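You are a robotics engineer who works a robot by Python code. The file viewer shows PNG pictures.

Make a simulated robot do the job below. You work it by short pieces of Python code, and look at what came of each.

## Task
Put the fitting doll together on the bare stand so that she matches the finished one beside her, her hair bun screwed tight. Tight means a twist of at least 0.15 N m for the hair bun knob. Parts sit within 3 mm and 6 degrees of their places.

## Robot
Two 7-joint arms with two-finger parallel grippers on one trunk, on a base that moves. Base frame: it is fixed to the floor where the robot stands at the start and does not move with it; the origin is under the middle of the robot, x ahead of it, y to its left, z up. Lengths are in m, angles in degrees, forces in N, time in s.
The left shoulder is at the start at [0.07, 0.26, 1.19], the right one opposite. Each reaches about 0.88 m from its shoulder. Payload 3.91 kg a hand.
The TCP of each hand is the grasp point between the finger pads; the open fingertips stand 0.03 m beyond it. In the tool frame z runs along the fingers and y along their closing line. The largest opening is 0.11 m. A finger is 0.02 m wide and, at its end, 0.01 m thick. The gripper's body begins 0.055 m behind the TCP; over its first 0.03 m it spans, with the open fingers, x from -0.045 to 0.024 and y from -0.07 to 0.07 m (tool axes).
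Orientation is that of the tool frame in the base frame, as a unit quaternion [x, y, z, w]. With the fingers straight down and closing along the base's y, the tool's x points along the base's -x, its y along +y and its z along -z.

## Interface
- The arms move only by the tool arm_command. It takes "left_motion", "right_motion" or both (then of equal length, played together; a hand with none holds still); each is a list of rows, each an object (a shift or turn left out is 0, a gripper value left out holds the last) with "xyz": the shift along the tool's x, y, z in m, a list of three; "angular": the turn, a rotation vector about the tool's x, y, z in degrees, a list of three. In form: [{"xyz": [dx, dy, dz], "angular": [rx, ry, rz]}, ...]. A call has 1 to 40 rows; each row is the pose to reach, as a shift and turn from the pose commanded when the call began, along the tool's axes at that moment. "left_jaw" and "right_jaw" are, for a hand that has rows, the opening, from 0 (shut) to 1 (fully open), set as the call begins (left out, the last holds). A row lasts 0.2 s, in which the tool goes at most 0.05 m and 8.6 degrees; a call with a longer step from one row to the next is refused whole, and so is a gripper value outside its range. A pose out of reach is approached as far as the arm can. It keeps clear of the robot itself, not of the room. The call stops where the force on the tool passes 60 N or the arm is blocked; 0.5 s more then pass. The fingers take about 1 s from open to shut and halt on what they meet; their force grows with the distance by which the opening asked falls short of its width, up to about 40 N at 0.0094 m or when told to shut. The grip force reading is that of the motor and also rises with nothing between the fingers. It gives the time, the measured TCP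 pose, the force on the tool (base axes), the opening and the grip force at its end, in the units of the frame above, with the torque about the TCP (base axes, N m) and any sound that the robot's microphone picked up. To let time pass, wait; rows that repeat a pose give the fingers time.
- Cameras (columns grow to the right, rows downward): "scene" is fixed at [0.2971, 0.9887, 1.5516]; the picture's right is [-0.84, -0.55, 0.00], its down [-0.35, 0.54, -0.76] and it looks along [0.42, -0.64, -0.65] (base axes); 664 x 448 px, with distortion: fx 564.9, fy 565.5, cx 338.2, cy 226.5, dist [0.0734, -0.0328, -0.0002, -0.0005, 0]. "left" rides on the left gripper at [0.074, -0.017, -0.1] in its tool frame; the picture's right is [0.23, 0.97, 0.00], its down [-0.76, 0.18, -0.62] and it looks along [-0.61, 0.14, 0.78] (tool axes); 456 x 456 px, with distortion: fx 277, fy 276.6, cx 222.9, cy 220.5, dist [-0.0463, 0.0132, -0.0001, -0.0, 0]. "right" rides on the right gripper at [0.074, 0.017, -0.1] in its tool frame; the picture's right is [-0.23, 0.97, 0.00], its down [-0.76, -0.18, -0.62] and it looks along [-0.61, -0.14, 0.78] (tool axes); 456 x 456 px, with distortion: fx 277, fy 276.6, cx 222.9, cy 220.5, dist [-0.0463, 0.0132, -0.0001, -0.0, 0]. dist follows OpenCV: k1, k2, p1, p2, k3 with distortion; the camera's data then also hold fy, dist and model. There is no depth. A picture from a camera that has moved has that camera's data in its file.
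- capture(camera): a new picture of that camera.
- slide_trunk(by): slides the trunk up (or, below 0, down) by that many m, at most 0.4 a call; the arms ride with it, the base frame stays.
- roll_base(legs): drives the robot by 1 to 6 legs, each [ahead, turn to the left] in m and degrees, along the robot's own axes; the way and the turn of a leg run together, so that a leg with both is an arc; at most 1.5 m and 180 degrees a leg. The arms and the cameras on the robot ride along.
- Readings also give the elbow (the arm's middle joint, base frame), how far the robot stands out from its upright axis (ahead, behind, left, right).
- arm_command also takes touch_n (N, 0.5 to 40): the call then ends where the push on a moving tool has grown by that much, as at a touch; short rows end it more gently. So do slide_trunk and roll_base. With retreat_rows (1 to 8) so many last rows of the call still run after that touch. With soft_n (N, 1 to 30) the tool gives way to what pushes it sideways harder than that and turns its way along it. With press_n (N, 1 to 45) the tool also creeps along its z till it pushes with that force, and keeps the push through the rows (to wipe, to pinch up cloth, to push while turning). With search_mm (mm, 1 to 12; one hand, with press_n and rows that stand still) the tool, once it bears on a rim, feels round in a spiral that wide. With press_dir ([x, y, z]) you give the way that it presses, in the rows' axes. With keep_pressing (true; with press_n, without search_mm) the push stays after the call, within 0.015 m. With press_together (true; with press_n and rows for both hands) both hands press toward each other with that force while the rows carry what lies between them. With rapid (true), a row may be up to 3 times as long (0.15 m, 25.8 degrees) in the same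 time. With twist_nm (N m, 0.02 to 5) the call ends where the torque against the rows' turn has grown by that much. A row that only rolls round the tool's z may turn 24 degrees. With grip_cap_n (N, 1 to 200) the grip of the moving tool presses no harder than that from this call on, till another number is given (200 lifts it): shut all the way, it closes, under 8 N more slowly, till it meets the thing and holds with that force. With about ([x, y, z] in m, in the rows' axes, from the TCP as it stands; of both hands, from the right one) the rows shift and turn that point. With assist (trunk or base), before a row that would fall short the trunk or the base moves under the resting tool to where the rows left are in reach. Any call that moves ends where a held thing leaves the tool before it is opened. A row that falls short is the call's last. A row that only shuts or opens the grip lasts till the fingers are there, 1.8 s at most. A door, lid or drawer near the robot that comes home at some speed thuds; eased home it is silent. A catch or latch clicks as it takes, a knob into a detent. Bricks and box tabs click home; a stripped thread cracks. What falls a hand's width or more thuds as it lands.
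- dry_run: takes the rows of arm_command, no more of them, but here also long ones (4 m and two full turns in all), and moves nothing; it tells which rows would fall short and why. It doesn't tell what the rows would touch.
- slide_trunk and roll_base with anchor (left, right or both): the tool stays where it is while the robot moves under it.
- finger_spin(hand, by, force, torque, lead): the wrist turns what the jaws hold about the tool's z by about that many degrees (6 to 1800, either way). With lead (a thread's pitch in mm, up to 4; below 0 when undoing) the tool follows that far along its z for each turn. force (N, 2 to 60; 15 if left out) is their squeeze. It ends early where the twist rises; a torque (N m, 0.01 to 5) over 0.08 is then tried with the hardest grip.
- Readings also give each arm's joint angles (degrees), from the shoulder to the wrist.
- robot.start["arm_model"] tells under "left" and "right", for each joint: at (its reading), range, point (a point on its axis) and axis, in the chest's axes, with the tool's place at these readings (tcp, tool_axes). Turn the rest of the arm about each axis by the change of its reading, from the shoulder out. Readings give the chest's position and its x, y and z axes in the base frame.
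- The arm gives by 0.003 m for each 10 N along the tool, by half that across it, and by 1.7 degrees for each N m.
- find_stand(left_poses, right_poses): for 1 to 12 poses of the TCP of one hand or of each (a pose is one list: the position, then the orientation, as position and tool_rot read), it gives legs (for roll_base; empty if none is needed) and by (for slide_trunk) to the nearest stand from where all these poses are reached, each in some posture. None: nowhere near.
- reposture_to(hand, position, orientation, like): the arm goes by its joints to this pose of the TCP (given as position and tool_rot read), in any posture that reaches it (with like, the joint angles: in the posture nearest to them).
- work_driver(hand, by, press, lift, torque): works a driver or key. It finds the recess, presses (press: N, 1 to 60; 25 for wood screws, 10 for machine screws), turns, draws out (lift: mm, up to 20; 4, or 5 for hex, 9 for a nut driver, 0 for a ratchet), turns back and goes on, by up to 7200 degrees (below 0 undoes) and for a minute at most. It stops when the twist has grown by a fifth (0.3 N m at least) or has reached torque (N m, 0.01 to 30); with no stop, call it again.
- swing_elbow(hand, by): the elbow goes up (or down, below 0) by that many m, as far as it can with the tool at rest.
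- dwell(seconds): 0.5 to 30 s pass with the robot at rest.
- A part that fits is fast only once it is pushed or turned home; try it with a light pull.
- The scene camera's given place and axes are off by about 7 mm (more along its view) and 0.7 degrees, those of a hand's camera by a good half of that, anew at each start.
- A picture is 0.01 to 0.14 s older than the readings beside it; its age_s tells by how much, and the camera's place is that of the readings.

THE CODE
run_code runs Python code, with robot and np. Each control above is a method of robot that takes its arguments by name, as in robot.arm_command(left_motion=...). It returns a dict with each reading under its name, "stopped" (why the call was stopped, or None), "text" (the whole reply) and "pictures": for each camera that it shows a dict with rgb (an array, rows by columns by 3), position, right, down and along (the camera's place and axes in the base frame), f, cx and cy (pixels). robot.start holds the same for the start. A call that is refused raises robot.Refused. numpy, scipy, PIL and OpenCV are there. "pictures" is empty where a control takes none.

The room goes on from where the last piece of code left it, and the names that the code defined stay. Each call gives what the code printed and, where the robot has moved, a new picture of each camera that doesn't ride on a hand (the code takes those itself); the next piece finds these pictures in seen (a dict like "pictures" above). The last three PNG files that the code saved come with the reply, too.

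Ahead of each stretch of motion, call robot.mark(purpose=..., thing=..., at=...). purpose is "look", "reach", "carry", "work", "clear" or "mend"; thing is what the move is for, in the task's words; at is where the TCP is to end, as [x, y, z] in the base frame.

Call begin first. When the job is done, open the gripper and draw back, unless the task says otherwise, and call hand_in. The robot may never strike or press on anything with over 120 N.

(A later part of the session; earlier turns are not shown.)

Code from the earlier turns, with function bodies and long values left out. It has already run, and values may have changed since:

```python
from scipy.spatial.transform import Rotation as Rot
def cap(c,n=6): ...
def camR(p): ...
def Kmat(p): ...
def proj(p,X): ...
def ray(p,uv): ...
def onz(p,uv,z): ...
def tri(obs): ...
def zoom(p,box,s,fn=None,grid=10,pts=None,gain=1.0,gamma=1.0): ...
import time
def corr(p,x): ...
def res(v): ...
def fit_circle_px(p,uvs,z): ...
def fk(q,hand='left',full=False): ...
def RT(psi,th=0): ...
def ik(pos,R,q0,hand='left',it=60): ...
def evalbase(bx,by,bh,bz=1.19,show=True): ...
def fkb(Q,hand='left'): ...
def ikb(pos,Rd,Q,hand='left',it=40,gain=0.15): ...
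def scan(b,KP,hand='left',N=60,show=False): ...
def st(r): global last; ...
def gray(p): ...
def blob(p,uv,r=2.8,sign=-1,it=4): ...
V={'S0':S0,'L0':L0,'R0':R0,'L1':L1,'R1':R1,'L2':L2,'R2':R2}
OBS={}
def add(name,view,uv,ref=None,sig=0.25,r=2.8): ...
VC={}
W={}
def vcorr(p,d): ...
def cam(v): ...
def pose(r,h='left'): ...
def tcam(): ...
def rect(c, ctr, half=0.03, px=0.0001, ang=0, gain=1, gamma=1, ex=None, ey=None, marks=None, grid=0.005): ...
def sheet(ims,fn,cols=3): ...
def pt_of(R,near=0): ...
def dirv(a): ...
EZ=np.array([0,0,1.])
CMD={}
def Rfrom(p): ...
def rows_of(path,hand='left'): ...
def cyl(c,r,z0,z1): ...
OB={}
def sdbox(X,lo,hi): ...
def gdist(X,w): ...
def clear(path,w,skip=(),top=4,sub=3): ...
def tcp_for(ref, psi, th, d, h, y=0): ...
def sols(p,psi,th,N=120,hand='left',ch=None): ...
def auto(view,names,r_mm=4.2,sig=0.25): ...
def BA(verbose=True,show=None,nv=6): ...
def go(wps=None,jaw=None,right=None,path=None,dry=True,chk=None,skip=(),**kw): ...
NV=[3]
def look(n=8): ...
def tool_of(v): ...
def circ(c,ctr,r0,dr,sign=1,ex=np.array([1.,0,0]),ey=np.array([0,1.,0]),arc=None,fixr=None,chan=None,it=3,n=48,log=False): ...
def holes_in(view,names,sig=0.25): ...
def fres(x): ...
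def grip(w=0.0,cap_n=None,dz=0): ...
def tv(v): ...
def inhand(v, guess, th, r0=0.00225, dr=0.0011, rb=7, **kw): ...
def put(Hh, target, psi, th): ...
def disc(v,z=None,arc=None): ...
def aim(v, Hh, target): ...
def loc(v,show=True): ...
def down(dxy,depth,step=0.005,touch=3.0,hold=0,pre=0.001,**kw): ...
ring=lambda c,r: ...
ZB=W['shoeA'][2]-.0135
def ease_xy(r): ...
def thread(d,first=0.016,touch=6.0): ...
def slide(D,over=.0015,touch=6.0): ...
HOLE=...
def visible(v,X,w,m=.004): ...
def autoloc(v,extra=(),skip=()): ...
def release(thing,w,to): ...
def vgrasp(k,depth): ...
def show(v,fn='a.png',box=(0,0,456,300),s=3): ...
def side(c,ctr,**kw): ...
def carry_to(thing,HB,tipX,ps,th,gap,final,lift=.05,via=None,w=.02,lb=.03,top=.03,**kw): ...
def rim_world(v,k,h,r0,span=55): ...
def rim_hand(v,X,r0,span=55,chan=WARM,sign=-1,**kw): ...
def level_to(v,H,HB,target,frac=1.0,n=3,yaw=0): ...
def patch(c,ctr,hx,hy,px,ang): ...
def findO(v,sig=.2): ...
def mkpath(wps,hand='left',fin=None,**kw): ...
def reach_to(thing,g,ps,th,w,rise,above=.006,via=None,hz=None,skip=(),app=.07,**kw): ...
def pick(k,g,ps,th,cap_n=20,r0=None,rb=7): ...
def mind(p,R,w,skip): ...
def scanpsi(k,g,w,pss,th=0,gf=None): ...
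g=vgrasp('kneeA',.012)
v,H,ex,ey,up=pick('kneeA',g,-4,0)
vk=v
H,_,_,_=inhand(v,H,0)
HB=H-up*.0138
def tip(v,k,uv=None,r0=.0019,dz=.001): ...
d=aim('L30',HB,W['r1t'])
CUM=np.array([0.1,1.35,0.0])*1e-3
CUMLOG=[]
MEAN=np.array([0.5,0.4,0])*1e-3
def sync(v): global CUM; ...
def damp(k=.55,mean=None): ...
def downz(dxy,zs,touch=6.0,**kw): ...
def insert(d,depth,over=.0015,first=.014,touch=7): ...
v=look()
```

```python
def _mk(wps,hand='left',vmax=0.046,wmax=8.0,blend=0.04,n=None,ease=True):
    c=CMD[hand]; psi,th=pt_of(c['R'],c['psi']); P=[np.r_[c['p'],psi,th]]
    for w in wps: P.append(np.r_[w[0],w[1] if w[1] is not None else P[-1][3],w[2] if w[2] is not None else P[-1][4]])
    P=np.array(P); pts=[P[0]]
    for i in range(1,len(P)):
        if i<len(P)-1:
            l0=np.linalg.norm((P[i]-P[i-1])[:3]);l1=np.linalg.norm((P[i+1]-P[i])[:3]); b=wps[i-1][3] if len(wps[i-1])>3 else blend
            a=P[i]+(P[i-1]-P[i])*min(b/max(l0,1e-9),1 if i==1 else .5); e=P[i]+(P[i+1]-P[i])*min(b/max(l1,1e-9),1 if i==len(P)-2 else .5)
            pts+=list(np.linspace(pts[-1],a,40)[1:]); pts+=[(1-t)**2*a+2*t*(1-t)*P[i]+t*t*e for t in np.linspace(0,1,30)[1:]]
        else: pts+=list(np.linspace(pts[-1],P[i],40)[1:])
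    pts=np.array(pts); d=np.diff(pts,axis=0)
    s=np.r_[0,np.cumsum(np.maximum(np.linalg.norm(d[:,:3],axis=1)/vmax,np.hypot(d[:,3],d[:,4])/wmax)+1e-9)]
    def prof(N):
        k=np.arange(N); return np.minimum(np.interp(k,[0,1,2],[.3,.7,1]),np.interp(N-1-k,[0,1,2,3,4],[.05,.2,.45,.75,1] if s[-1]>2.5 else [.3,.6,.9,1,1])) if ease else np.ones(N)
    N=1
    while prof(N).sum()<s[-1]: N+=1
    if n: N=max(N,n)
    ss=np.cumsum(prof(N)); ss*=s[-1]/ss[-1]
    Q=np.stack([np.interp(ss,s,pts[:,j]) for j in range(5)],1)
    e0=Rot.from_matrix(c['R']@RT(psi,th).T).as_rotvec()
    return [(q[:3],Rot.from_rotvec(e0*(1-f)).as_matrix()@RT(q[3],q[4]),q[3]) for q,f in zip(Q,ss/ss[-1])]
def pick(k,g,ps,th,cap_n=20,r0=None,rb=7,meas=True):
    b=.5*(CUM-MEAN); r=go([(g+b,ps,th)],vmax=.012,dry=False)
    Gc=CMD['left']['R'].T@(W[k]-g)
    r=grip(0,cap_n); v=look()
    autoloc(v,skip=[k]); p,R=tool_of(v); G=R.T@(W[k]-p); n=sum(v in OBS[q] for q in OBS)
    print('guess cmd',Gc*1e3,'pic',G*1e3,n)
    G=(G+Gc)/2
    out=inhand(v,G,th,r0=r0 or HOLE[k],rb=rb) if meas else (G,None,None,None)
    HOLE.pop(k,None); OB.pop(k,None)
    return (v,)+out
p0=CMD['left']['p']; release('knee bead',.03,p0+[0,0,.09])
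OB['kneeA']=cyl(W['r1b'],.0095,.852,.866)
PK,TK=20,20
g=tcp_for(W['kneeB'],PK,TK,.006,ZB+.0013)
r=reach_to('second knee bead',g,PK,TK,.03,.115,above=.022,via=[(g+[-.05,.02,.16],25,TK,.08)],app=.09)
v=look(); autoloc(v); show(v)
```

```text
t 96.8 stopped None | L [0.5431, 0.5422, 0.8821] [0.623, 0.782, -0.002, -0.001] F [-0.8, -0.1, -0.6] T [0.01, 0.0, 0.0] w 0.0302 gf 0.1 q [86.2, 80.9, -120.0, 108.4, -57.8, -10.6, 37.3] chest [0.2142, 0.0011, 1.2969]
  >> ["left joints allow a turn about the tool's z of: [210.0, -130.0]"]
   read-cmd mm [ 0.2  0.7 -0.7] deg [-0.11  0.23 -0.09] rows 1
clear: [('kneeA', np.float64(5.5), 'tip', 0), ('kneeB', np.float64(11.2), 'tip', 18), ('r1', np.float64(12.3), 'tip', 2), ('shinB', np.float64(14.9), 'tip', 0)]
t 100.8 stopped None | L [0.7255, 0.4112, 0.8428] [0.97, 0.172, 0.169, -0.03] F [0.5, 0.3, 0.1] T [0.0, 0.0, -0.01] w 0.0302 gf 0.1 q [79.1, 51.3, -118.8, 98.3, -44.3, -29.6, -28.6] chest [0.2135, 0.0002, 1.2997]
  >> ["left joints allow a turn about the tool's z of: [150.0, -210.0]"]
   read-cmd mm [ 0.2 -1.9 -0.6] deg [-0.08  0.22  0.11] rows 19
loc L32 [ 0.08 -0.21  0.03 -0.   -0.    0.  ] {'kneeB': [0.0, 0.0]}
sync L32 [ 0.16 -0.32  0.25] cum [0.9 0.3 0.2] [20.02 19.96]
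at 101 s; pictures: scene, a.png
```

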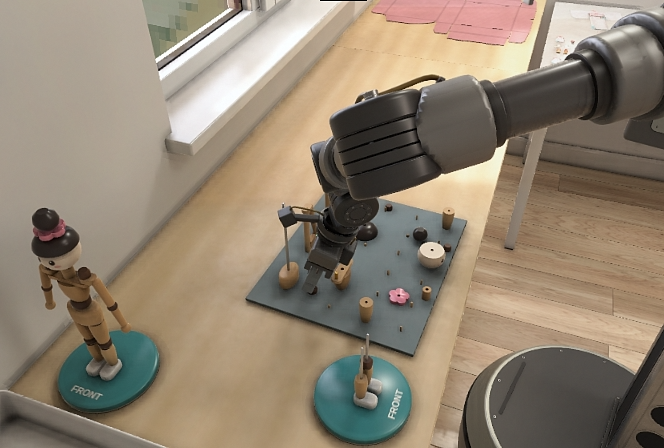

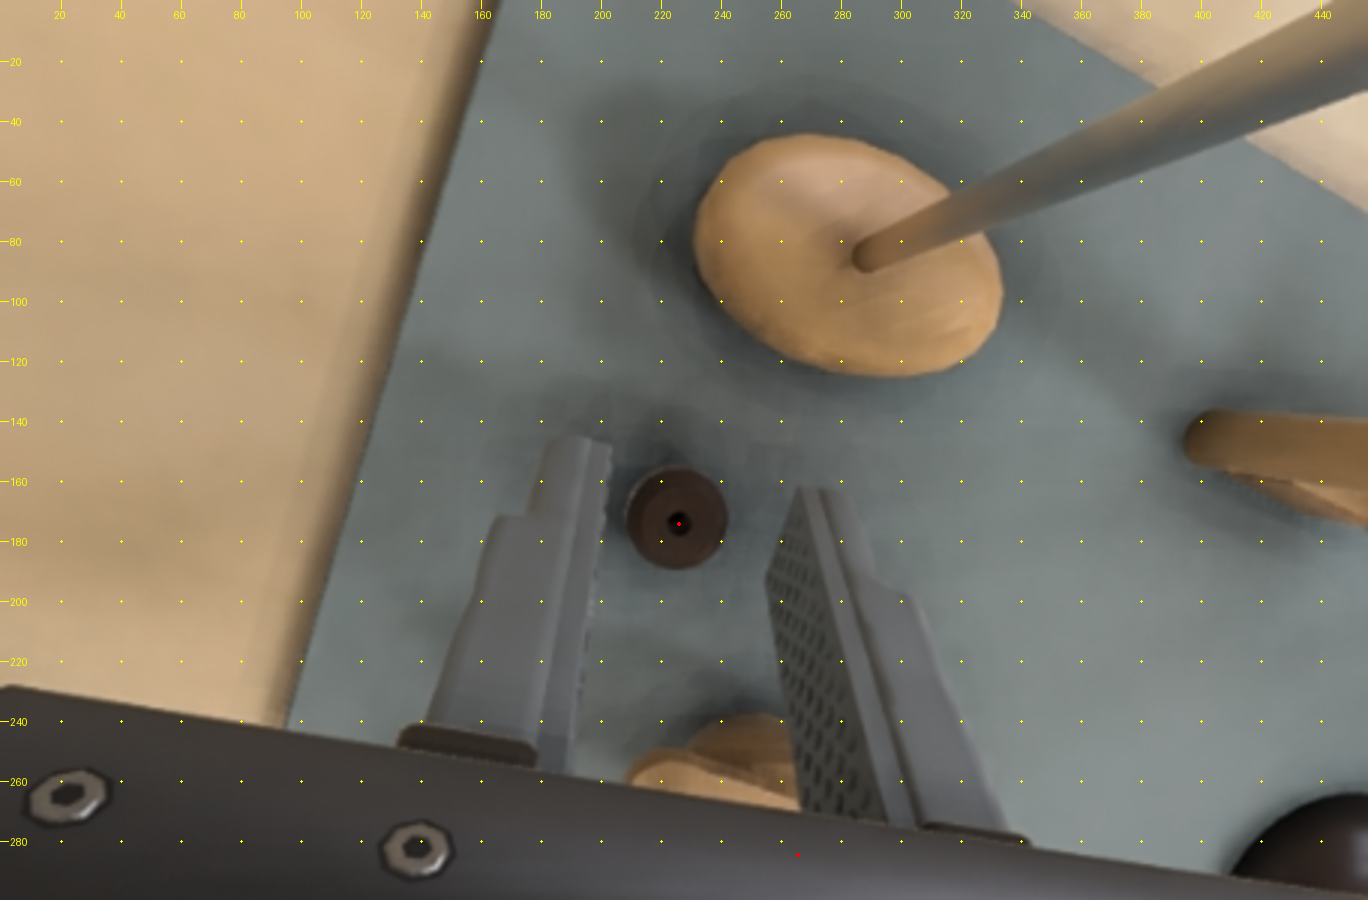

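```python
add('spb','L32',(288.5,85.3),sig=.8)
v,H,ex,ey,up=pick('kneeB',g,PK,TK); vk=v
HB=H-up*.0138
r=carry_to('second knee bead',HB,W['r2t'],-77,TK,.007,W['r2b']+[0,0,.056],lift=.085,via=[([.675,.44,.975],8,TK,.06)])
v=look(); print(v); H,_,_,_=inhand(v,H,TK); HB=H-up*.0138
findO(v); tip(v,'r1t')
sheet([rect(tv(vk),H-up*.007,ex=-ey,ey=ex,half=.015,px=.00005,gamma=.6,marks=ring(H-up*.007,.0095)),rect(tv(v),H-up*.007,ex=-ey,ey=ex,half=.015,px=.00005,gamma=.6,marks=ring(H-up*.007,.0095)),zoom(V[v],(190,100,290,200),7,grid=10,pts=[OBS['r1t'][v][0]])],'a.png')
```

```text
t 102.0 stopped None | L [0.7242, 0.4117, 0.821] [0.97, 0.172, 0.169, -0.03] F [-0.4, -0.5, -0.3] T [-0.01, 0.02, -0.02] w 0.0302 gf 0.0 q [76.3, 50.3, -119.0, 95.5, -41.2, -29.7, -30.5] chest [0.2134, 0.0002, 1.2997]
  >> ["left joints allow a turn about the tool's z of: [150.0, -220.0]"]
   read-cmd mm [-1.3 -1.3 -0.5] deg [-0.08  0.22  0.11] rows 4
t 103.2 stopped None | L [0.7246, 0.4119, 0.8206] [0.97, 0.172, 0.169, -0.03] F [0.8, -0.4, -0.6] T [0.02, 0.0, -0.02] w 0.0184 gf 19.8 q [76.3, 50.2, -119.0, 95.4, -41.1, -29.6, -30.6] chest [0.2134, 0.0002, 1.2997]
  >> ["left joints allow a turn about the tool's z of: [150.0, -220.0]"]
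   read-cmd mm [-0.9 -1.1 -0.9] deg [-0.08  0.22  0.11] rows 1
Traceback (most recent call last):
  File "code40", line 16, in autoloc
    loc(v); sync(v)
    ~~~^^^
  File "code27", line 4, in loc
    s=least_squares(lambda d:np.r_[((proj(vcorr(base,d),X)-U)/sg[:,None]).ravel(),d/(PSIG*[1.2,1.2,1.2,1,1,1])],np.zeros(6),loss='soft_l1',f_scale=1.5)
  File "code27", line 4, in <lambda>
    s=least_squares(lambda d:np.r_[((proj(vcorr(base,d),X)-U)/sg[:,None]).ravel(),d/(PSIG*[1.2,1.2,1.2,1,1,1])],np.zeros(6),loss='soft_l1',f_scale=1.5)
                                     ~~~~^^^^^^^^^^^^^^^^^
  File "code2", line 20, in proj
    c=(X-p['position'])@camR(p).T
       ~^~~~~~~~~~~~~~
ValueError: operands could not be broadcast together with shapes (1,0) (3,)
at 103 s; pictures: scene
```

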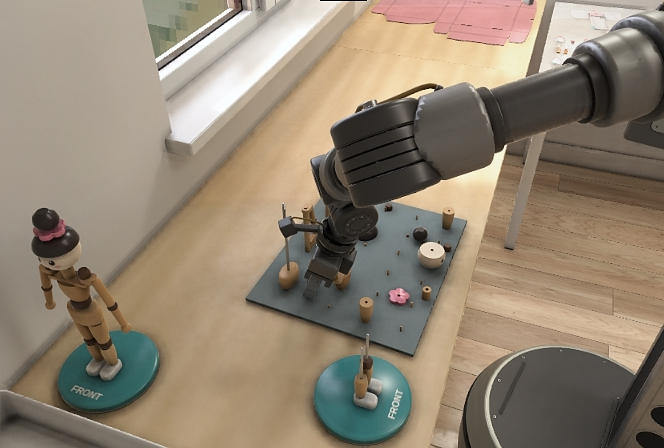

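```python
def autoloc(v,extra=(),skip=()):
    c=cam(v); w=V[v]['last']['left_grip_width']
    for k,r0 in HOLE.items():
        if k in skip or not visible(v,W[k],w): continue
        d=np.linalg.norm(W[k]-c['position']); X=onz(c,blob(V[v],proj(c,W[k]),max(3,4.7e-3*277/d),-1,it=10),W[k][2]); X,r_,e=circ(c,X,r0,.0012)
        if abs(r_-r0)<.0006 and e<.1 and np.linalg.norm(X-W[k])<.004: OBS[k][v]=(proj(c,X),max(.25,0.12e-3*277/d))
        else: print('rej',k,round(r_*1e3,2),round(e,2),np.round((X-W[k])*1e3,1))
    if any(v in OBS[k] for k in OBS): loc(v); sync(v)
v=vk='L%d'%NV[0]; G=RT(PK,TK).T@(W['kneeB']-g); print(G)
H,ex,ey,up=inhand(v,G,TK); HOLE.pop('kneeB'); OB.pop('kneeB')
HB=H-up*.0138
r=carry_to('second knee bead',HB,W['r2t'],-77,TK,.007,W['r2b']+[0,0,.056],lift=.085,via=[([.675,.44,.975],8,TK,.06)])
v=look(); print(v); H,_,_,_=inhand(v,H,TK); HB=H-up*.0138
findO(v); tip(v,'r1t')
sheet([rect(tv(vk),H-up*.007,ex=-ey,ey=ex,half=.015,px=.00005,gamma=.6,marks=ring(H-up*.007,.0095)),rect(tv(v),H-up*.007,ex=-ey,ey=ex,half=.015,px=.00005,gamma=.6,marks=ring(H-up*.007,.0095)),zoom(V[v],(190,100,290,200),7,grid=10,pts=[OBS['r1t'][v][0]])],'a.png')
```

```text
[-0.0001  0.      0.0205]
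in hand [-0.25 -0.05 20.42] r 2.25 e 0.03 px [230.2211 182.4636]
clear: [('r2', np.float64(11.1), 'tip', 17), ('chest', np.float64(15.2), 'finger', 0), ('pelvis', np.float64(18.9), 'stalk', 1), ('r1', np.float64(19.0), 'tip', 17)]
t 107.3 stopped None | L [0.5347, 0.5693, 0.961] [0.771, -0.613, 0.135, 0.107] F [-0.3, 0.8, 0.6] T [0.03, -0.02, 0.01] w 0.0184 gf 19.7 q [95.3, 93.7, -112.2, 101.4, -66.3, 15.1, -159.0] chest [0.2143, 0.0006, 1.2949]
  >> ["left joints allow a turn about the tool's z of: [10.0, -330.0]"]
   read-cmd mm [-1.4 -1.5 -0.8] deg [0.16 0.01 0.03] rows 18
L34
in hand [-0.73  0.58 20.24] r 1.66 e 0.05 px [231.2406 183.733 ]
O match 0.96 r1t [1, 0, 0] e 0.04 [235.14 128.33] | r1t [1, -1, 0] e 0.16 [233.72 134.68] | r1t [1, 0, -1] e 0.12 [237.2  126.74] |
at 107 s; pictures: scene
```

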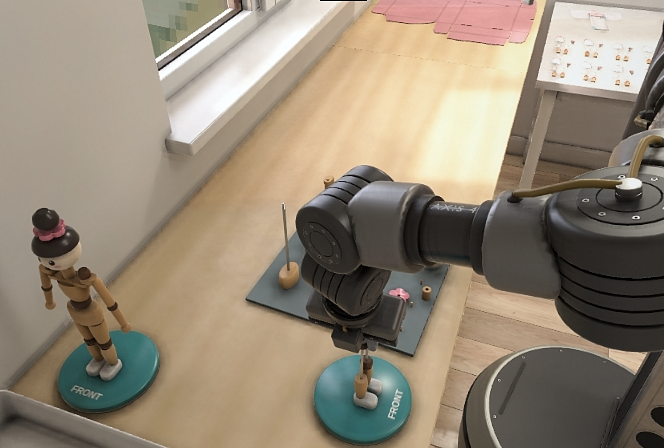

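```python
H=np.array([-.00025,-.00005,.02042])
sheet([rect(tv(vk),H,ex=-ey,ey=ex,half=.015,px=.00005,gamma=.6,marks=ring(H,.00225)),rect(tv(v),H,ex=-ey,ey=ex,half=.015,px=.00005,gamma=.6,marks=ring(H,.00225)),zoom(V[v],(205,100,265,160),10,grid=10,pts=[OBS['r1t'][v][0]])],'b.png')
```

```text
at 107 s; pictures: b.png
```

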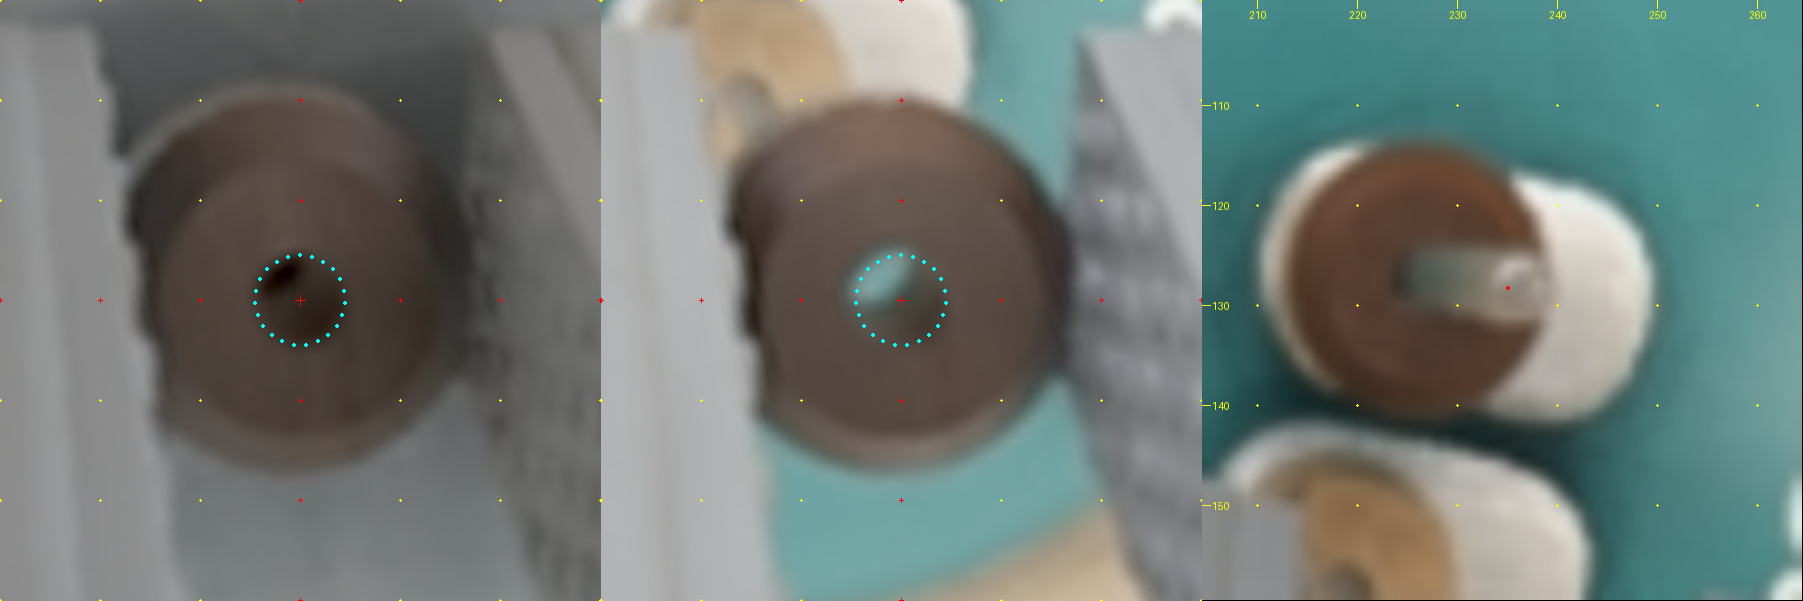

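```python
add('r1t',v,(235.7,127.9),sig=.4); loc(v); sync(v); HB=H-up*.0138; d=aim(v,HB,W['r2t']); print(d,damp())
r=insert(d,.1254-.0135-.042,over=.001)
v=look(); print(v); findO(v); loc(v); sync(v); print(aim(v,HB,W['r2b']+[0,0,.0555]))
zoom(V[v],(100,20,360,260),4,'a.png',grid=20)
```

```text
loc L34 [-0.3   0.34 -0.3  -0.01 -0.02  0.01] {'r1t': [0.2, 0.6], 'O': [-0.1, -0.2]}
sync L34 [-0.62  0.2  -1.  ] cum [ 0.3  0.5 -0.8] [-76.95  19.98]
[ 0.0006 -0.0002 -0.006 ] [-0.0001  0.0001  0.    ]
t 109.1 stopped None | L [0.5366, 0.5685, 0.9439] [0.771, -0.612, 0.136, 0.109] F [-1.2, -1.6, -1.8] T [-0.04, 0.01, -0.01] w 0.0184 gf 19.6 q [93.0, 92.6, -114.2, 100.4, -62.1, 14.9, -159.1] chest [0.2141, 0.0006, 1.2948]
  >> ["left joints allow a turn about the tool's z of: [10.0, -330.0]"]
   read-cmd mm [ 0.7 -2.3  1.1] deg [-0.1   0.07  0.1 ] rows 7
t 112.2 stopped None | L [0.5361, 0.569, 0.8858] [0.771, -0.612, 0.136, 0.109] F [-0.2, 0.4, 1.5] T [-0.02, 0.0, -0.03] w 0.0184 gf 19.5 q [84.5, 87.8, -119.9, 95.8, -47.7, 15.3, -159.4] chest [0.2139, 0.0006, 1.2949]
  >> ["left joints allow a turn about the tool's z of: [10.0, -330.0]"]
   read-cmd mm [ 0.4 -1.5  1.9] deg [-0.1   0.07  0.1 ] rows 14
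L35
O match 0.98 loc L35 [-0.13  0.25  0.04  0.    0.   -0.  ] {'O': [0.0, 0.0]}
sync L35 [0.58 0.2  0.72] cum [ 0.9  0.7 -0.1] [-76.93  20.14]
[-0.0004  0.0002  0.0004]
at 112 s; pictures: scene, a.png
```

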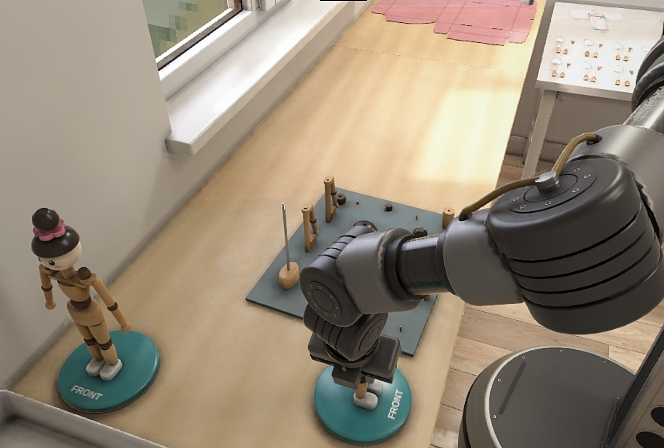

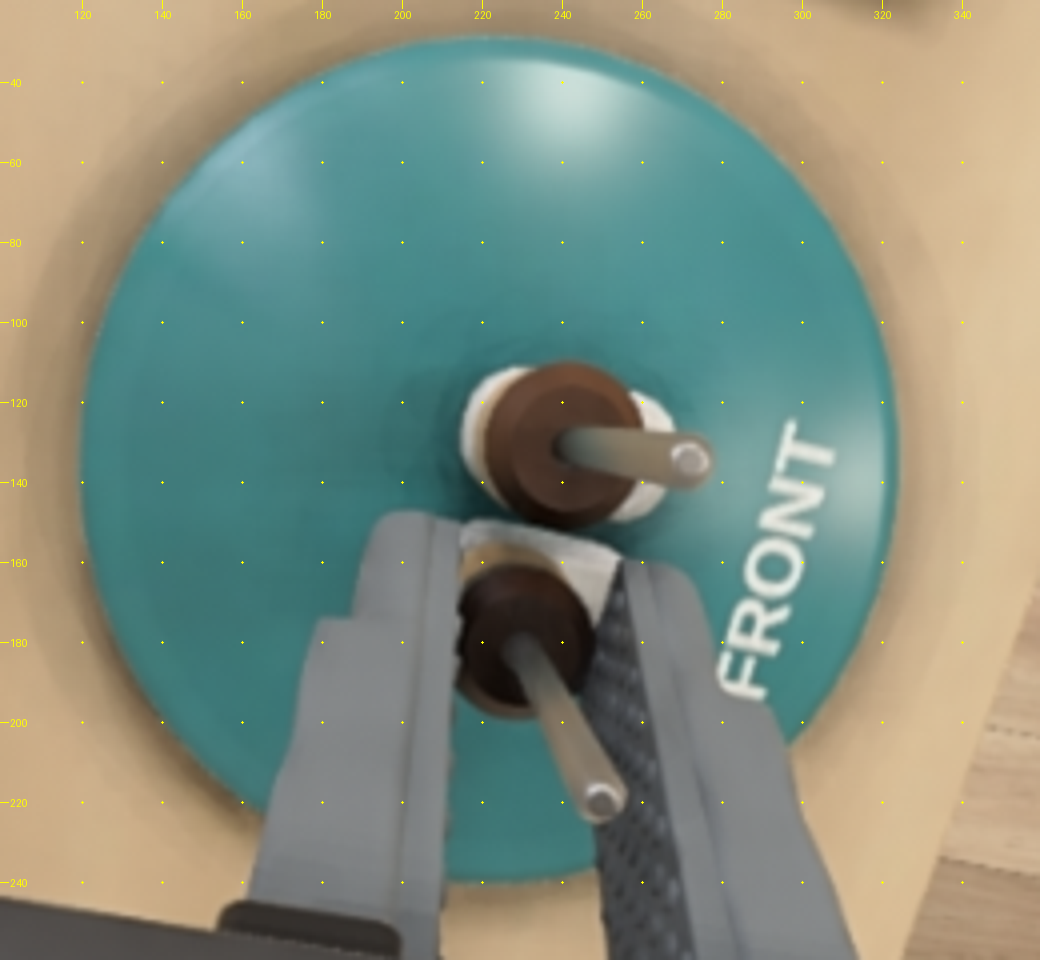

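```python
c=cam('L35')
for k,uv in(('r1t',(271.8,134.7)),('r2t',(249.8,220))):
    X,r_,e=circ(c,onz(c,uv,W[k][2]),.001,.0006,sign=1); print(k,r_,e,proj(c,X),proj(c,W[k])); OBS[k]['L35']=(proj(c,X),.4)
add('r2t','L31',(253.7,222.3),sig=.7)
p0=CMD['left']['p']; release('second knee bead',.034,p0+[0,0,.09])
OB['kneeB']=cyl(W['r2b'],.0095,.852,.866)
g=vgrasp('thighA',.023)
r=reach_to('thigh',g,-70,0,.038,.115,above=.007)
v=look(); autoloc(v); show(v)
t0=time.time(); BA(show=['r1t','r2t','O','thighA','thighB','spb'],nv=2); print(time.time()-t0)
```

```text
r1t 0.0008129936320190282 0.005154388694492746 [271.5833 135.1928] [271.6091 135.402 ]
r2t 0.0009532483817087734 0.0054831771288680695 [249.6944 220.568 ] [249.5827 220.9465]
t 112.8 stopped None | L [0.5365, 0.5691, 0.8855] [0.771, -0.612, 0.136, 0.109] F [-0.4, 0.9, 0.8] T [-0.01, 0.02, 0.01] w 0.0337 gf 0.1 q [84.5, 87.8, -119.9, 95.7, -47.8, 15.3, -159.4] chest [0.2143, 0.0007, 1.2948]
  >> ["left joints allow a turn about the tool's z of: [10.0, -330.0]"]
   read-cmd mm [ 0.2 -1.6  0.9] deg [-0.1   0.07  0.1 ] rows 1
clear: [('thighA', np.float64(7.1), 'tip', 10), ('kneeB', np.float64(9.5), 'tip', 0), ('kneeA', np.float64(14.7), 'tip', 0), ('r2', np.float64(16.2), 'tip', 2)]
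t 115.5 stopped None | L [0.6169, 0.4164, 0.8481] [0.819, -0.574, -0.001, -0.001] F [-0.1, 0.7, 0.0] T [-0.03, -0.01, 0.02] w 0.0376 gf 0.0 q [78.2, 58.7, -115.4, 106.6, -57.2, -15.5, -115.5] chest [0.2146, 0.0003, 1.2982]
  >> ["left joints allow a turn about the tool's z of: [60.0, -290.0]"]
   read-cmd mm [ 0.6 -0.6  2.2] deg [ 0.16  0.03 -0.05] rows 12
loc L36 [-0.45 -0.19 -0.33 -0.    0.01 -0.01] {'flower': [0.0, 0.1], 'thighA': [-0.0, -0.1]}
sync L36 [0.67 0.67 1.  ] cum [1.5 1.4 0.9] [-70.24  -0.14]
cost 70.3 n 354
scene [-1.12  0.84 -1.95 -0.09  0.07 -0.1 ] +- [1.59 1.81 1.57 0.1  0.09 0.1 ]
left [-3.53  2.28  6.43  0.32  0.19 -0.23] +- [0.14 0.34 0.63 0.04 0.04 0.05]
L35 [-0.06  0.16  0.16  0.01  0.02 -0.  ]
L36 [-0.32 -0.35 -0.38 -0.    0.    0.  ]
r1t [0.5432 0.5398 0.9214] [0.2 0.2 0.7] {}
r2t [0.5375 0.5642 0.9213] [0.2 0.2 0.7] {}
O [0.4897 0.5403 0.7961] [0.2 0.2 0.8] {}
thighA [0.6162 0.417  0.8316] [0.2 0.2 0.7] {}
thighB [0.6031 0.1106 0.8316] [0.4 0.4 0.7] {}
spb [0.7843 0.4153 0.8177] [0.7 0.4 1.8] {}
12.049504518508911
at 116 s; pictures: scene, a.png
```

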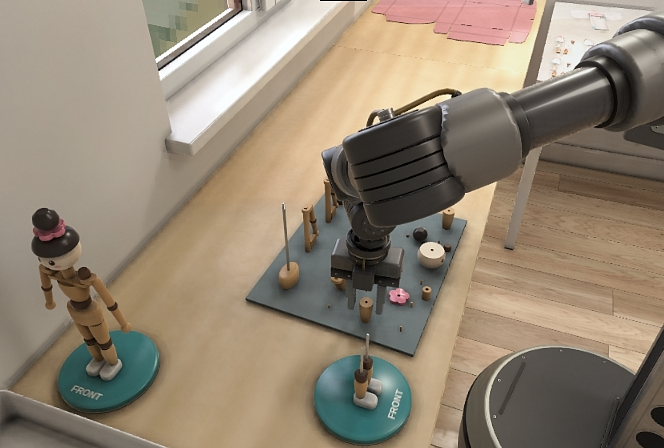

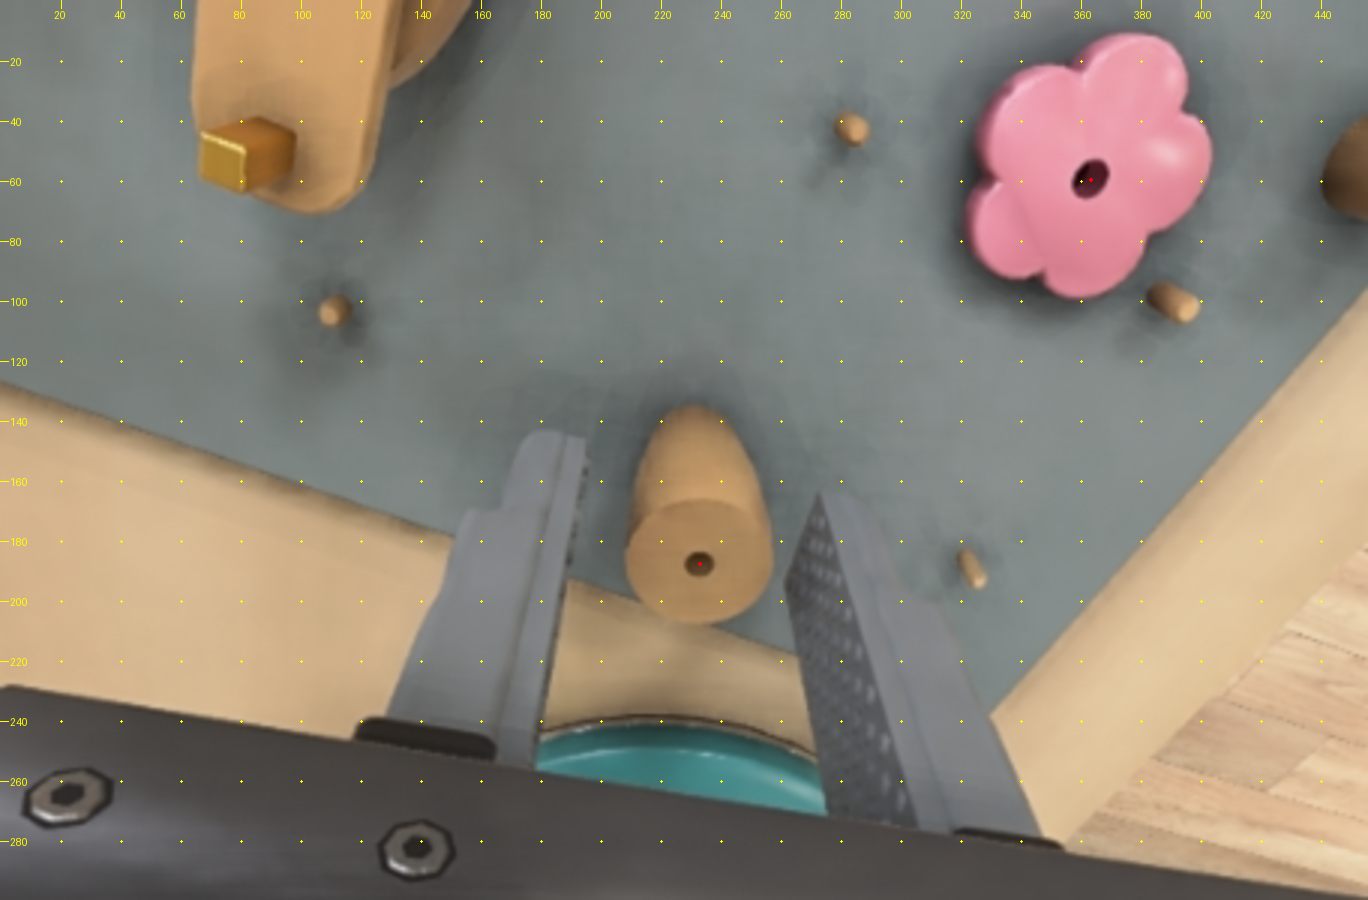

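```python
sync('L36'); g=vgrasp('thighA',.023)
bias,e=rim_world('L36','thighA',.044,.0082); biasT=RT(-70,0).T@bias; print(biasT*1e3,e)
v,H,ex,ey,up=pick('thighA',g,-70,0); vk=v
HB,e=rim_hand(v,H-up*.044,.0082); HB=HB-biasT; print(HB*1e3,e)
def leveller(H,HB,ps,th):
    a=RT(ps,th)@(HB-H); a/=np.linalg.norm(a); rv=np.cross(a,-EZ); print('level',np.round(np.degrees(rv),2)); return rv
def carry_to(thing,HB,tipX,ps,th,gap,final,lift=.05,via=None,w=.02,lb=.03,top=.03,fin=None,**kw):
    p0=CMD['left']['p']; ps0,th0=pt_of(CMD['left']['R'],CMD['left']['psi']); Rf=RT(ps,th) if fin is None else Rot.from_rotvec(fin).as_matrix()@RT(ps,th)
    hov=tipX+[0,0,gap]-Rf@HB+(CUM-MEAN)*[1,1,.5]
    robot.mark(purpose='carry',thing=thing,at=(final-Rf@HB).tolist())
    hz=max(hov[2]+top,p0[2]+lift)
    mid=p0+(hov-p0)*.12; mid[2]=hz+.005
    wps=[(p0+[0,0,lift],ps0,th0,lb)]+(via if via is not None else [(mid,ps0+(ps-ps0)*.25,th0+(th-th0)*.25,.08)])+[(np.r_[hov[:2],hz],ps,th,top*.85),(hov,ps,th)]
    return go(path=mkpath(wps,fin=fin),chk=w,**kw)
rv=leveller(H,HB,-77,0)
r=carry_to('thigh',HB,W['r2t'],-77,0,.007,W['r2b']+[0,0,.07],lift=.06,fin=rv,w=.024)
v=look(); print(v); H2,_,_,_=inhand(v,H,0); HB2=rim_hand(v,HB,.0082)[0]-biasT; print(HB2*1e3)
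findO(v); tip(v,'r1t')
sheet([rect(tv(vk),HB,ex=-ey,ey=ex,half=.015,px=.00005,marks=ring(HB,.0082)),rect(tv(v),HB,ex=-ey,ey=ex,half=.015,px=.00005,marks=ring(HB2,.0082)),zoom(V[v],(200,80,270,150),9,grid=10,pts=[OBS['r1t'][v][0]])],'c.png')
```

```text
sync L36 [ 0.13 -0.16 -0.06] cum [1.7 1.2 0.8] [-70.23  -0.14]
[ 0.0703 -0.03    0.    ] 0.044289465264605025
t 116.5 stopped None | L [0.6141, 0.4154, 0.8383] [0.819, -0.574, -0.001, -0.001] F [0.6, -0.1, -0.1] T [0.03, -0.04, 0.01] w 0.0376 gf 0.0 q [76.9, 58.3, -115.5, 105.7, -56.0, -16.0, -116.1] chest [0.2145, 0.0002, 1.2982]
  >> ["left joints allow a turn about the tool's z of: [60.0, -290.0]"]
   read-cmd mm [-2.7 -2.  -0.7] deg [ 0.16  0.03 -0.05] rows 3
t 117.7 stopped None | L [0.6144, 0.4157, 0.8384] [0.819, -0.574, -0.001, -0.001] F [0.3, -0.1, 0.4] T [0.0, 0.05, 0.0] w 0.0222 gf 19.5 q [76.9, 58.3, -115.5, 105.6, -56.0, -15.9, -116.2] chest [0.2145, 0.0002, 1.2982]
  >> ["left joints allow a turn about the tool's z of: [60.0, -290.0]"]
   read-cmd mm [-2.4 -1.7 -0.6] deg [ 0.16  0.03 -0.05] rows 1
loc L37 [-0.58 -0.02  0.25 -0.    0.01 -0.  ] {'flower': [0.0, 0.0]}
sync L37 [-0.28 -0.18 -0.48] cum [1.4 1.1 0.4] [-70.24  -0.  ]
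guess cmd [0. 0. 7.] pic [0.1204 0.3605 6.9433] 1
in hand [-0.4   0.27  6.97] r 2.31 e 0.00 px [231.2652 198.2077]
[-0.1251 -0.0293 50.9716] 0.040529404272341404
level [ 0.26  0.46 -0.  ]
clear: [('r2', np.float64(27.5), 'tip', 10), ('r1', np.float64(30.8), 'tip', 10), ('chest', np.float64(42.2), 'finger', 0), ('pegs', np.float64(46.3), 'tip', 0)]
t 120.2 stopped None | L [0.5379, 0.5631, 0.9788] [0.784, -0.621, -0.006, 0.002] F [-0.1, 0.4, 0.2] T [-0.03, 0.0, 0.0] w 0.0222 gf 18.9 q [101.0, 87.9, -113.3, 113.4, -79.2, -4.6, -142.0] chest [0.2142, 0.0002, 1.2977]
  >> ["left joints allow a turn about the tool's z of: [30.0, -310.0]"]
   read-cmd mm [-0.9 -1.4 -0.7] deg [-0.01  0.22  0.24] rows 11
L38
in hand [-0.43  0.26  6.97] r 2.32 e 0.00 px [231.2303 198.2616]
[ 0.0637 -0.0779 50.9716]
O match 0.95 r1t [1, 0, 0] e 0.08 [242.91 107.23] | r1t [1, -1, 0] e 0.11 [246.04 107.6 ] | r1t [1, 0, -1] e 0.17 [246.   107.62] |
at 120 s; pictures: scene, c.png
```

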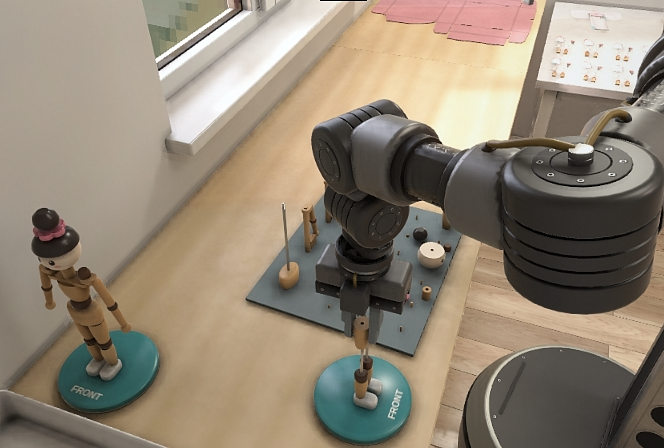

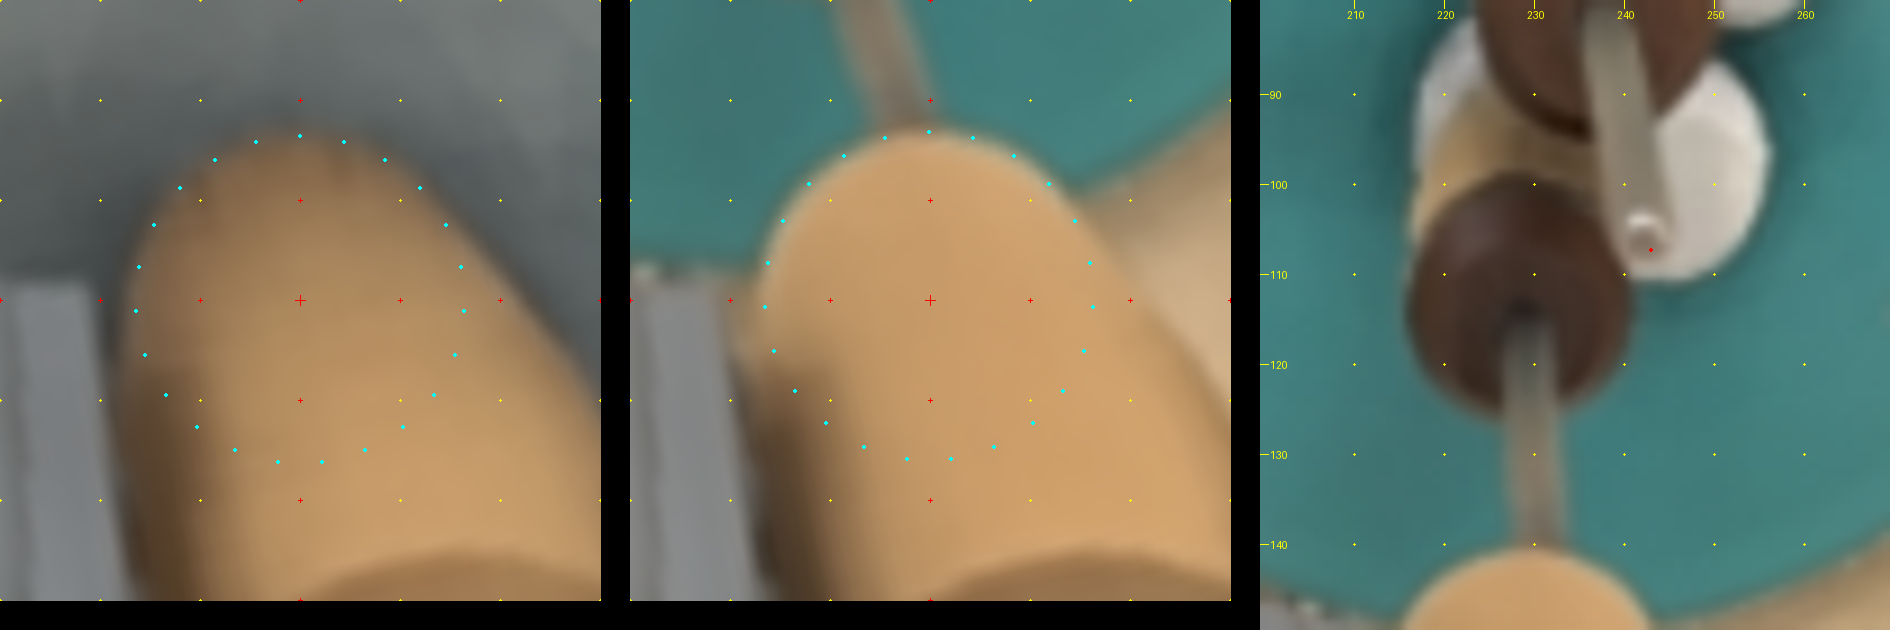

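```python
add('r1t',v,(242.1,106.0),sig=.4); loc(v); sync(v); HB=(HB+HB2)/2; d=aim(v,HB,W['r2t']); print(d,damp())
r=insert(d,.056,over=.001)
v=look(); print(v); findO(v); loc(v); sync(v); print(aim(v,HB,W['r2b']+[0,0,.0693]))
zoom(V[v],(100,20,360,260),4,'a.png',grid=20)
```

```text
loc L38 [ 0.03 -0.55 -0.3  -0.01 -0.03  0.  ] {'r1t': [0.4, 0.2], 'O': [-0.1, -0.1]}
sync L38 [0.45 0.28 0.48] cum [1.8 1.3 0.8] [-76.92  -0.49]
[-0.0013 -0.0009 -0.0077] [0.0007 0.0005 0.    ]
t 122.0 stopped None | L [0.5379, 0.5633, 0.9593] [0.784, -0.621, -0.006, 0.002] F [-0.6, 0.1, 0.2] T [0.01, 0.05, 0.04] w 0.0223 gf 19.1 q [98.2, 87.2, -114.8, 112.4, -75.1, -6.0, -142.5] chest [0.2144, 0.0004, 1.2977]
  >> ["left joints allow a turn about the tool's z of: [30.0, -310.0]"]
   read-cmd mm [-0.8 -1.1 -1. ] deg [-0.01  0.22  0.24] rows 7
t 124.7 stopped None | L [0.5357, 0.5622, 0.9153] [0.784, -0.621, -0.006, 0.0] F [-0.5, -0.4, 7.6] T [0.01, 0.03, 0.01] w 0.0223 gf 19.7 q [91.2, 84.7, -118.1, 108.8, -65.0, -8.4, -144.7] chest [0.2122, -0.0003, 1.2991]
  >> ["left joints allow a turn about the tool's z of: [20.0, -310.0]"]
   read-cmd mm [-3.  -2.2 -0. ] deg [0.17 0.08 0.23] rows 12
L39
O match 0.96 loc L39 [ 0.77 -0.12 -0.27 -0.   -0.01 -0.  ] {'O': [-0.0, -0.0]}
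sync L39 [-0.56  0.17  0.74] cum [1.3 1.5 1.6] [-76.88  -0.44]
[-0.0003 -0.0006  0.0003]
at 125 s; pictures: scene, a.png
```

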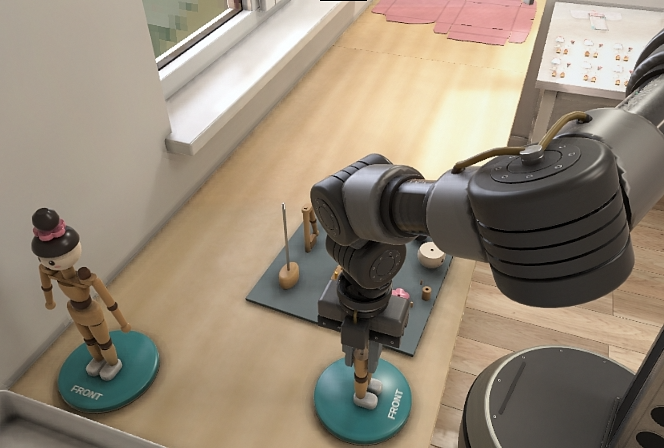

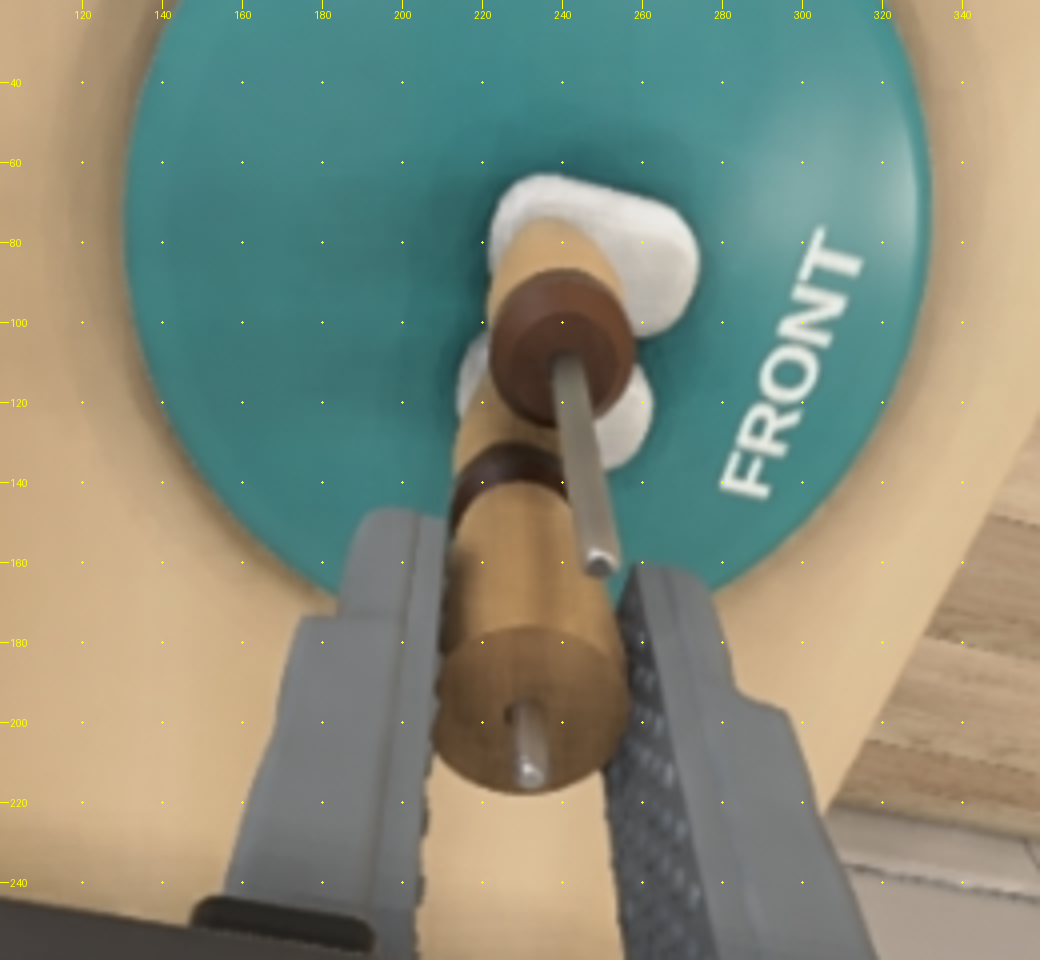

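```python
MEAN=np.array([1.1,0.9,0.3])*1e-3
p0=CMD['left']['p']; release('thigh',.038,p0+[0,0,.06])
OB['thighA']=cyl(W['r2b'],.012,.866,.909)
g=vgrasp('thighB',.023)
r=reach_to('second thigh',g,-77,0,.038,.085,above=.007)
v=look(); autoloc(v); show(v,'b.png')
bias,e=rim_world(v,'thighB',.044,.0082); print(RT(-77,0).T@bias*1e3,e); biasT=(biasT+RT(-77,0).T@bias)/2
v,H,ex,ey,up=pick('thighB',g,-77,0); vk=v
HB,e=rim_hand(v,H-up*.044,.0082); HB=HB-biasT; print(HB*1e3,e)
rv=leveller(H,HB,-77,0)
r=carry_to('second thigh',HB,W['r1t'],-77,0,.007,W['r1b']+[0,0,.07],lift=.06,fin=rv,w=.024)
v=look(); print(v); H2,_,_,_=inhand(v,H,0); HB2=rim_hand(v,HB,.0082)[0]-biasT; print(HB2*1e3)
findO(v); loc(v); sync(v); print(aim(v,HB2,W['r1t']))
sheet([rect(tv(vk),HB,ex=-ey,ey=ex,half=.015,px=.00005,marks=ring(HB,.0082)),rect(tv(v),HB,ex=-ey,ey=ex,half=.015,px=.00005,marks=ring(HB2,.0082)),zoom(V[v],(200,80,300,180),6,grid=10,pts=proj(cam(v),[W['r1t']-[0,0,z] for z in np.arange(0,.06,.005)]))],'c.png')
```

```text
t 126.2 stopped None | L [0.5358, 0.5625, 0.9153] [0.784, -0.621, -0.006, 0.002] F [0.7, -0.2, 0.2] T [-0.04, -0.04, 0.03] w 0.0384 gf 0.0 q [91.2, 84.8, -118.0, 108.8, -65.2, -8.4, -144.6] chest [0.2135, 0.0002, 1.2992]
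  >> ["left joints allow a turn about the tool's z of: [20.0, -310.0]"]
   read-cmd mm [-2.3 -2.  -0.8] deg [-0.01  0.22  0.24] rows 1
clear: [('thighA', np.float64(6.4), 'tip', 0), ('thighB', np.float64(6.5), 'tip', 14), ('r2', np.float64(15.9), 'tip', 0), ('r1', np.float64(20.7), 'finger', 0)]
t 130.0 stopped None | L [0.6034, 0.1083, 0.8427] [0.784, -0.621, -0.003, 0.001] F [-0.5, 0.1, 0.6] T [0.01, 0.01, 0.02] w 0.0384 gf 0.1 q [78.1, 12.5, -116.8, 107.8, -65.2, -19.6, -73.1] chest [0.2135, 0.0001, 1.2997]
  >> ["left joints allow a turn about the tool's z of: [110.0, -250.0]"]
   read-cmd mm [ 0.3 -2.3 -2.9] deg [0.12 0.34 0.24] rows 17
loc L40 [-0.68 -0.15  0.1  -0.    0.01  0.  ] {'thighB': [0.0, 0.0]}
sync L40 [ 0.35 -0.66 -2.25] cum [ 1.6  0.8 -0.7] [-76.82  -0.09]
[ 0.3525 -0.0614  0.    ] 0.040472879417989154
t 130.7 stopped None | L [0.6016, 0.1087, 0.8382] [0.784, -0.621, -0.003, 0.001] F [1.0, -0.3, -0.2] T [-0.01, -0.02, 0.03] w 0.0384 gf 0.1 q [77.6, 12.4, -117.0, 107.3, -64.9, -19.9, -73.6] chest [0.2135, -0.0001, 1.2997]
  >> ["left joints allow a turn about the tool's z of: [100.0, -250.0]"]
   read-cmd mm [-1.8 -1.8  0. ] deg [0.12 0.34 0.24] rows 2
t 131.9 stopped None | L [0.6017, 0.109, 0.838] [0.784, -0.621, 0.0, 0.001] F [-0.5, 0.4, 1.0] T [0.01, 0.01, -0.01] w 0.0222 gf 19.6 q [77.5, 12.7, -117.0, 107.5, -64.7, -20.2, -73.8] chest [0.2134, -0.0001, 1.2997]
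  >> ["left joints allow a turn about the tool's z of: [100.0, -250.0]"]
   read-cmd mm [-1.7 -1.5 -0.2] deg [-0.09  0.07  0.24] rows 1
guess cmd [0. 0. 7.] pic [-0.1276 -0.4083  7.5532] 0
in hand [-0.02  0.35  7.28] r 2.29 e 0.00 px [231.627  197.1805]
[-0.0394 -0.5258 51.2766] 0.04421549002506114
level [-0.28  1.1   0.  ]
clear: [('r1', np.float64(27.6), 'tip', 16), ('r2', np.float64(30.9), 'tip', 16), ('bun', np.float64(33.2), 'tip', 0), ('thighA', np.float64(40.8), 'tip', 16)]
t 135.6 stopped None | L [0.5424, 0.5383, 0.9815] [0.783, -0.622, -0.006, 0.008] F [0.3, -0.3, -1.0] T [0.01, -0.01, 0.02] w 0.0222 gf 19.7 q [105.6, 85.4, -118.9, 116.8, -78.4, -4.1, -136.3] chest [0.214, 0.0018, 1.3004]
  >> ["left joints allow a turn about the tool's z of: [30.0, -300.0]"]
   read-cmd mm [-1.8 -1.5  2.3] deg [-0.01  0.    0.07] rows 17
L42
in hand [0.07 0.3  7.28] r 2.27 e 0.03 px [231.5735 197.0102]
[ 0.2772 -0.1959 51.2766]
O match 0.95 loc L42 [ 0.3   0.09 -0.07  0.   -0.01 -0.  ] {'O': [-0.0, -0.0]}
sync L42 [-1.57 -0.58  2.26] cum [0.  0.3 1.6] [-76.96  -0.05]
[ 0.0014  0.001  -0.0088]
at 136 s; pictures: scene, b.png, c.png
```

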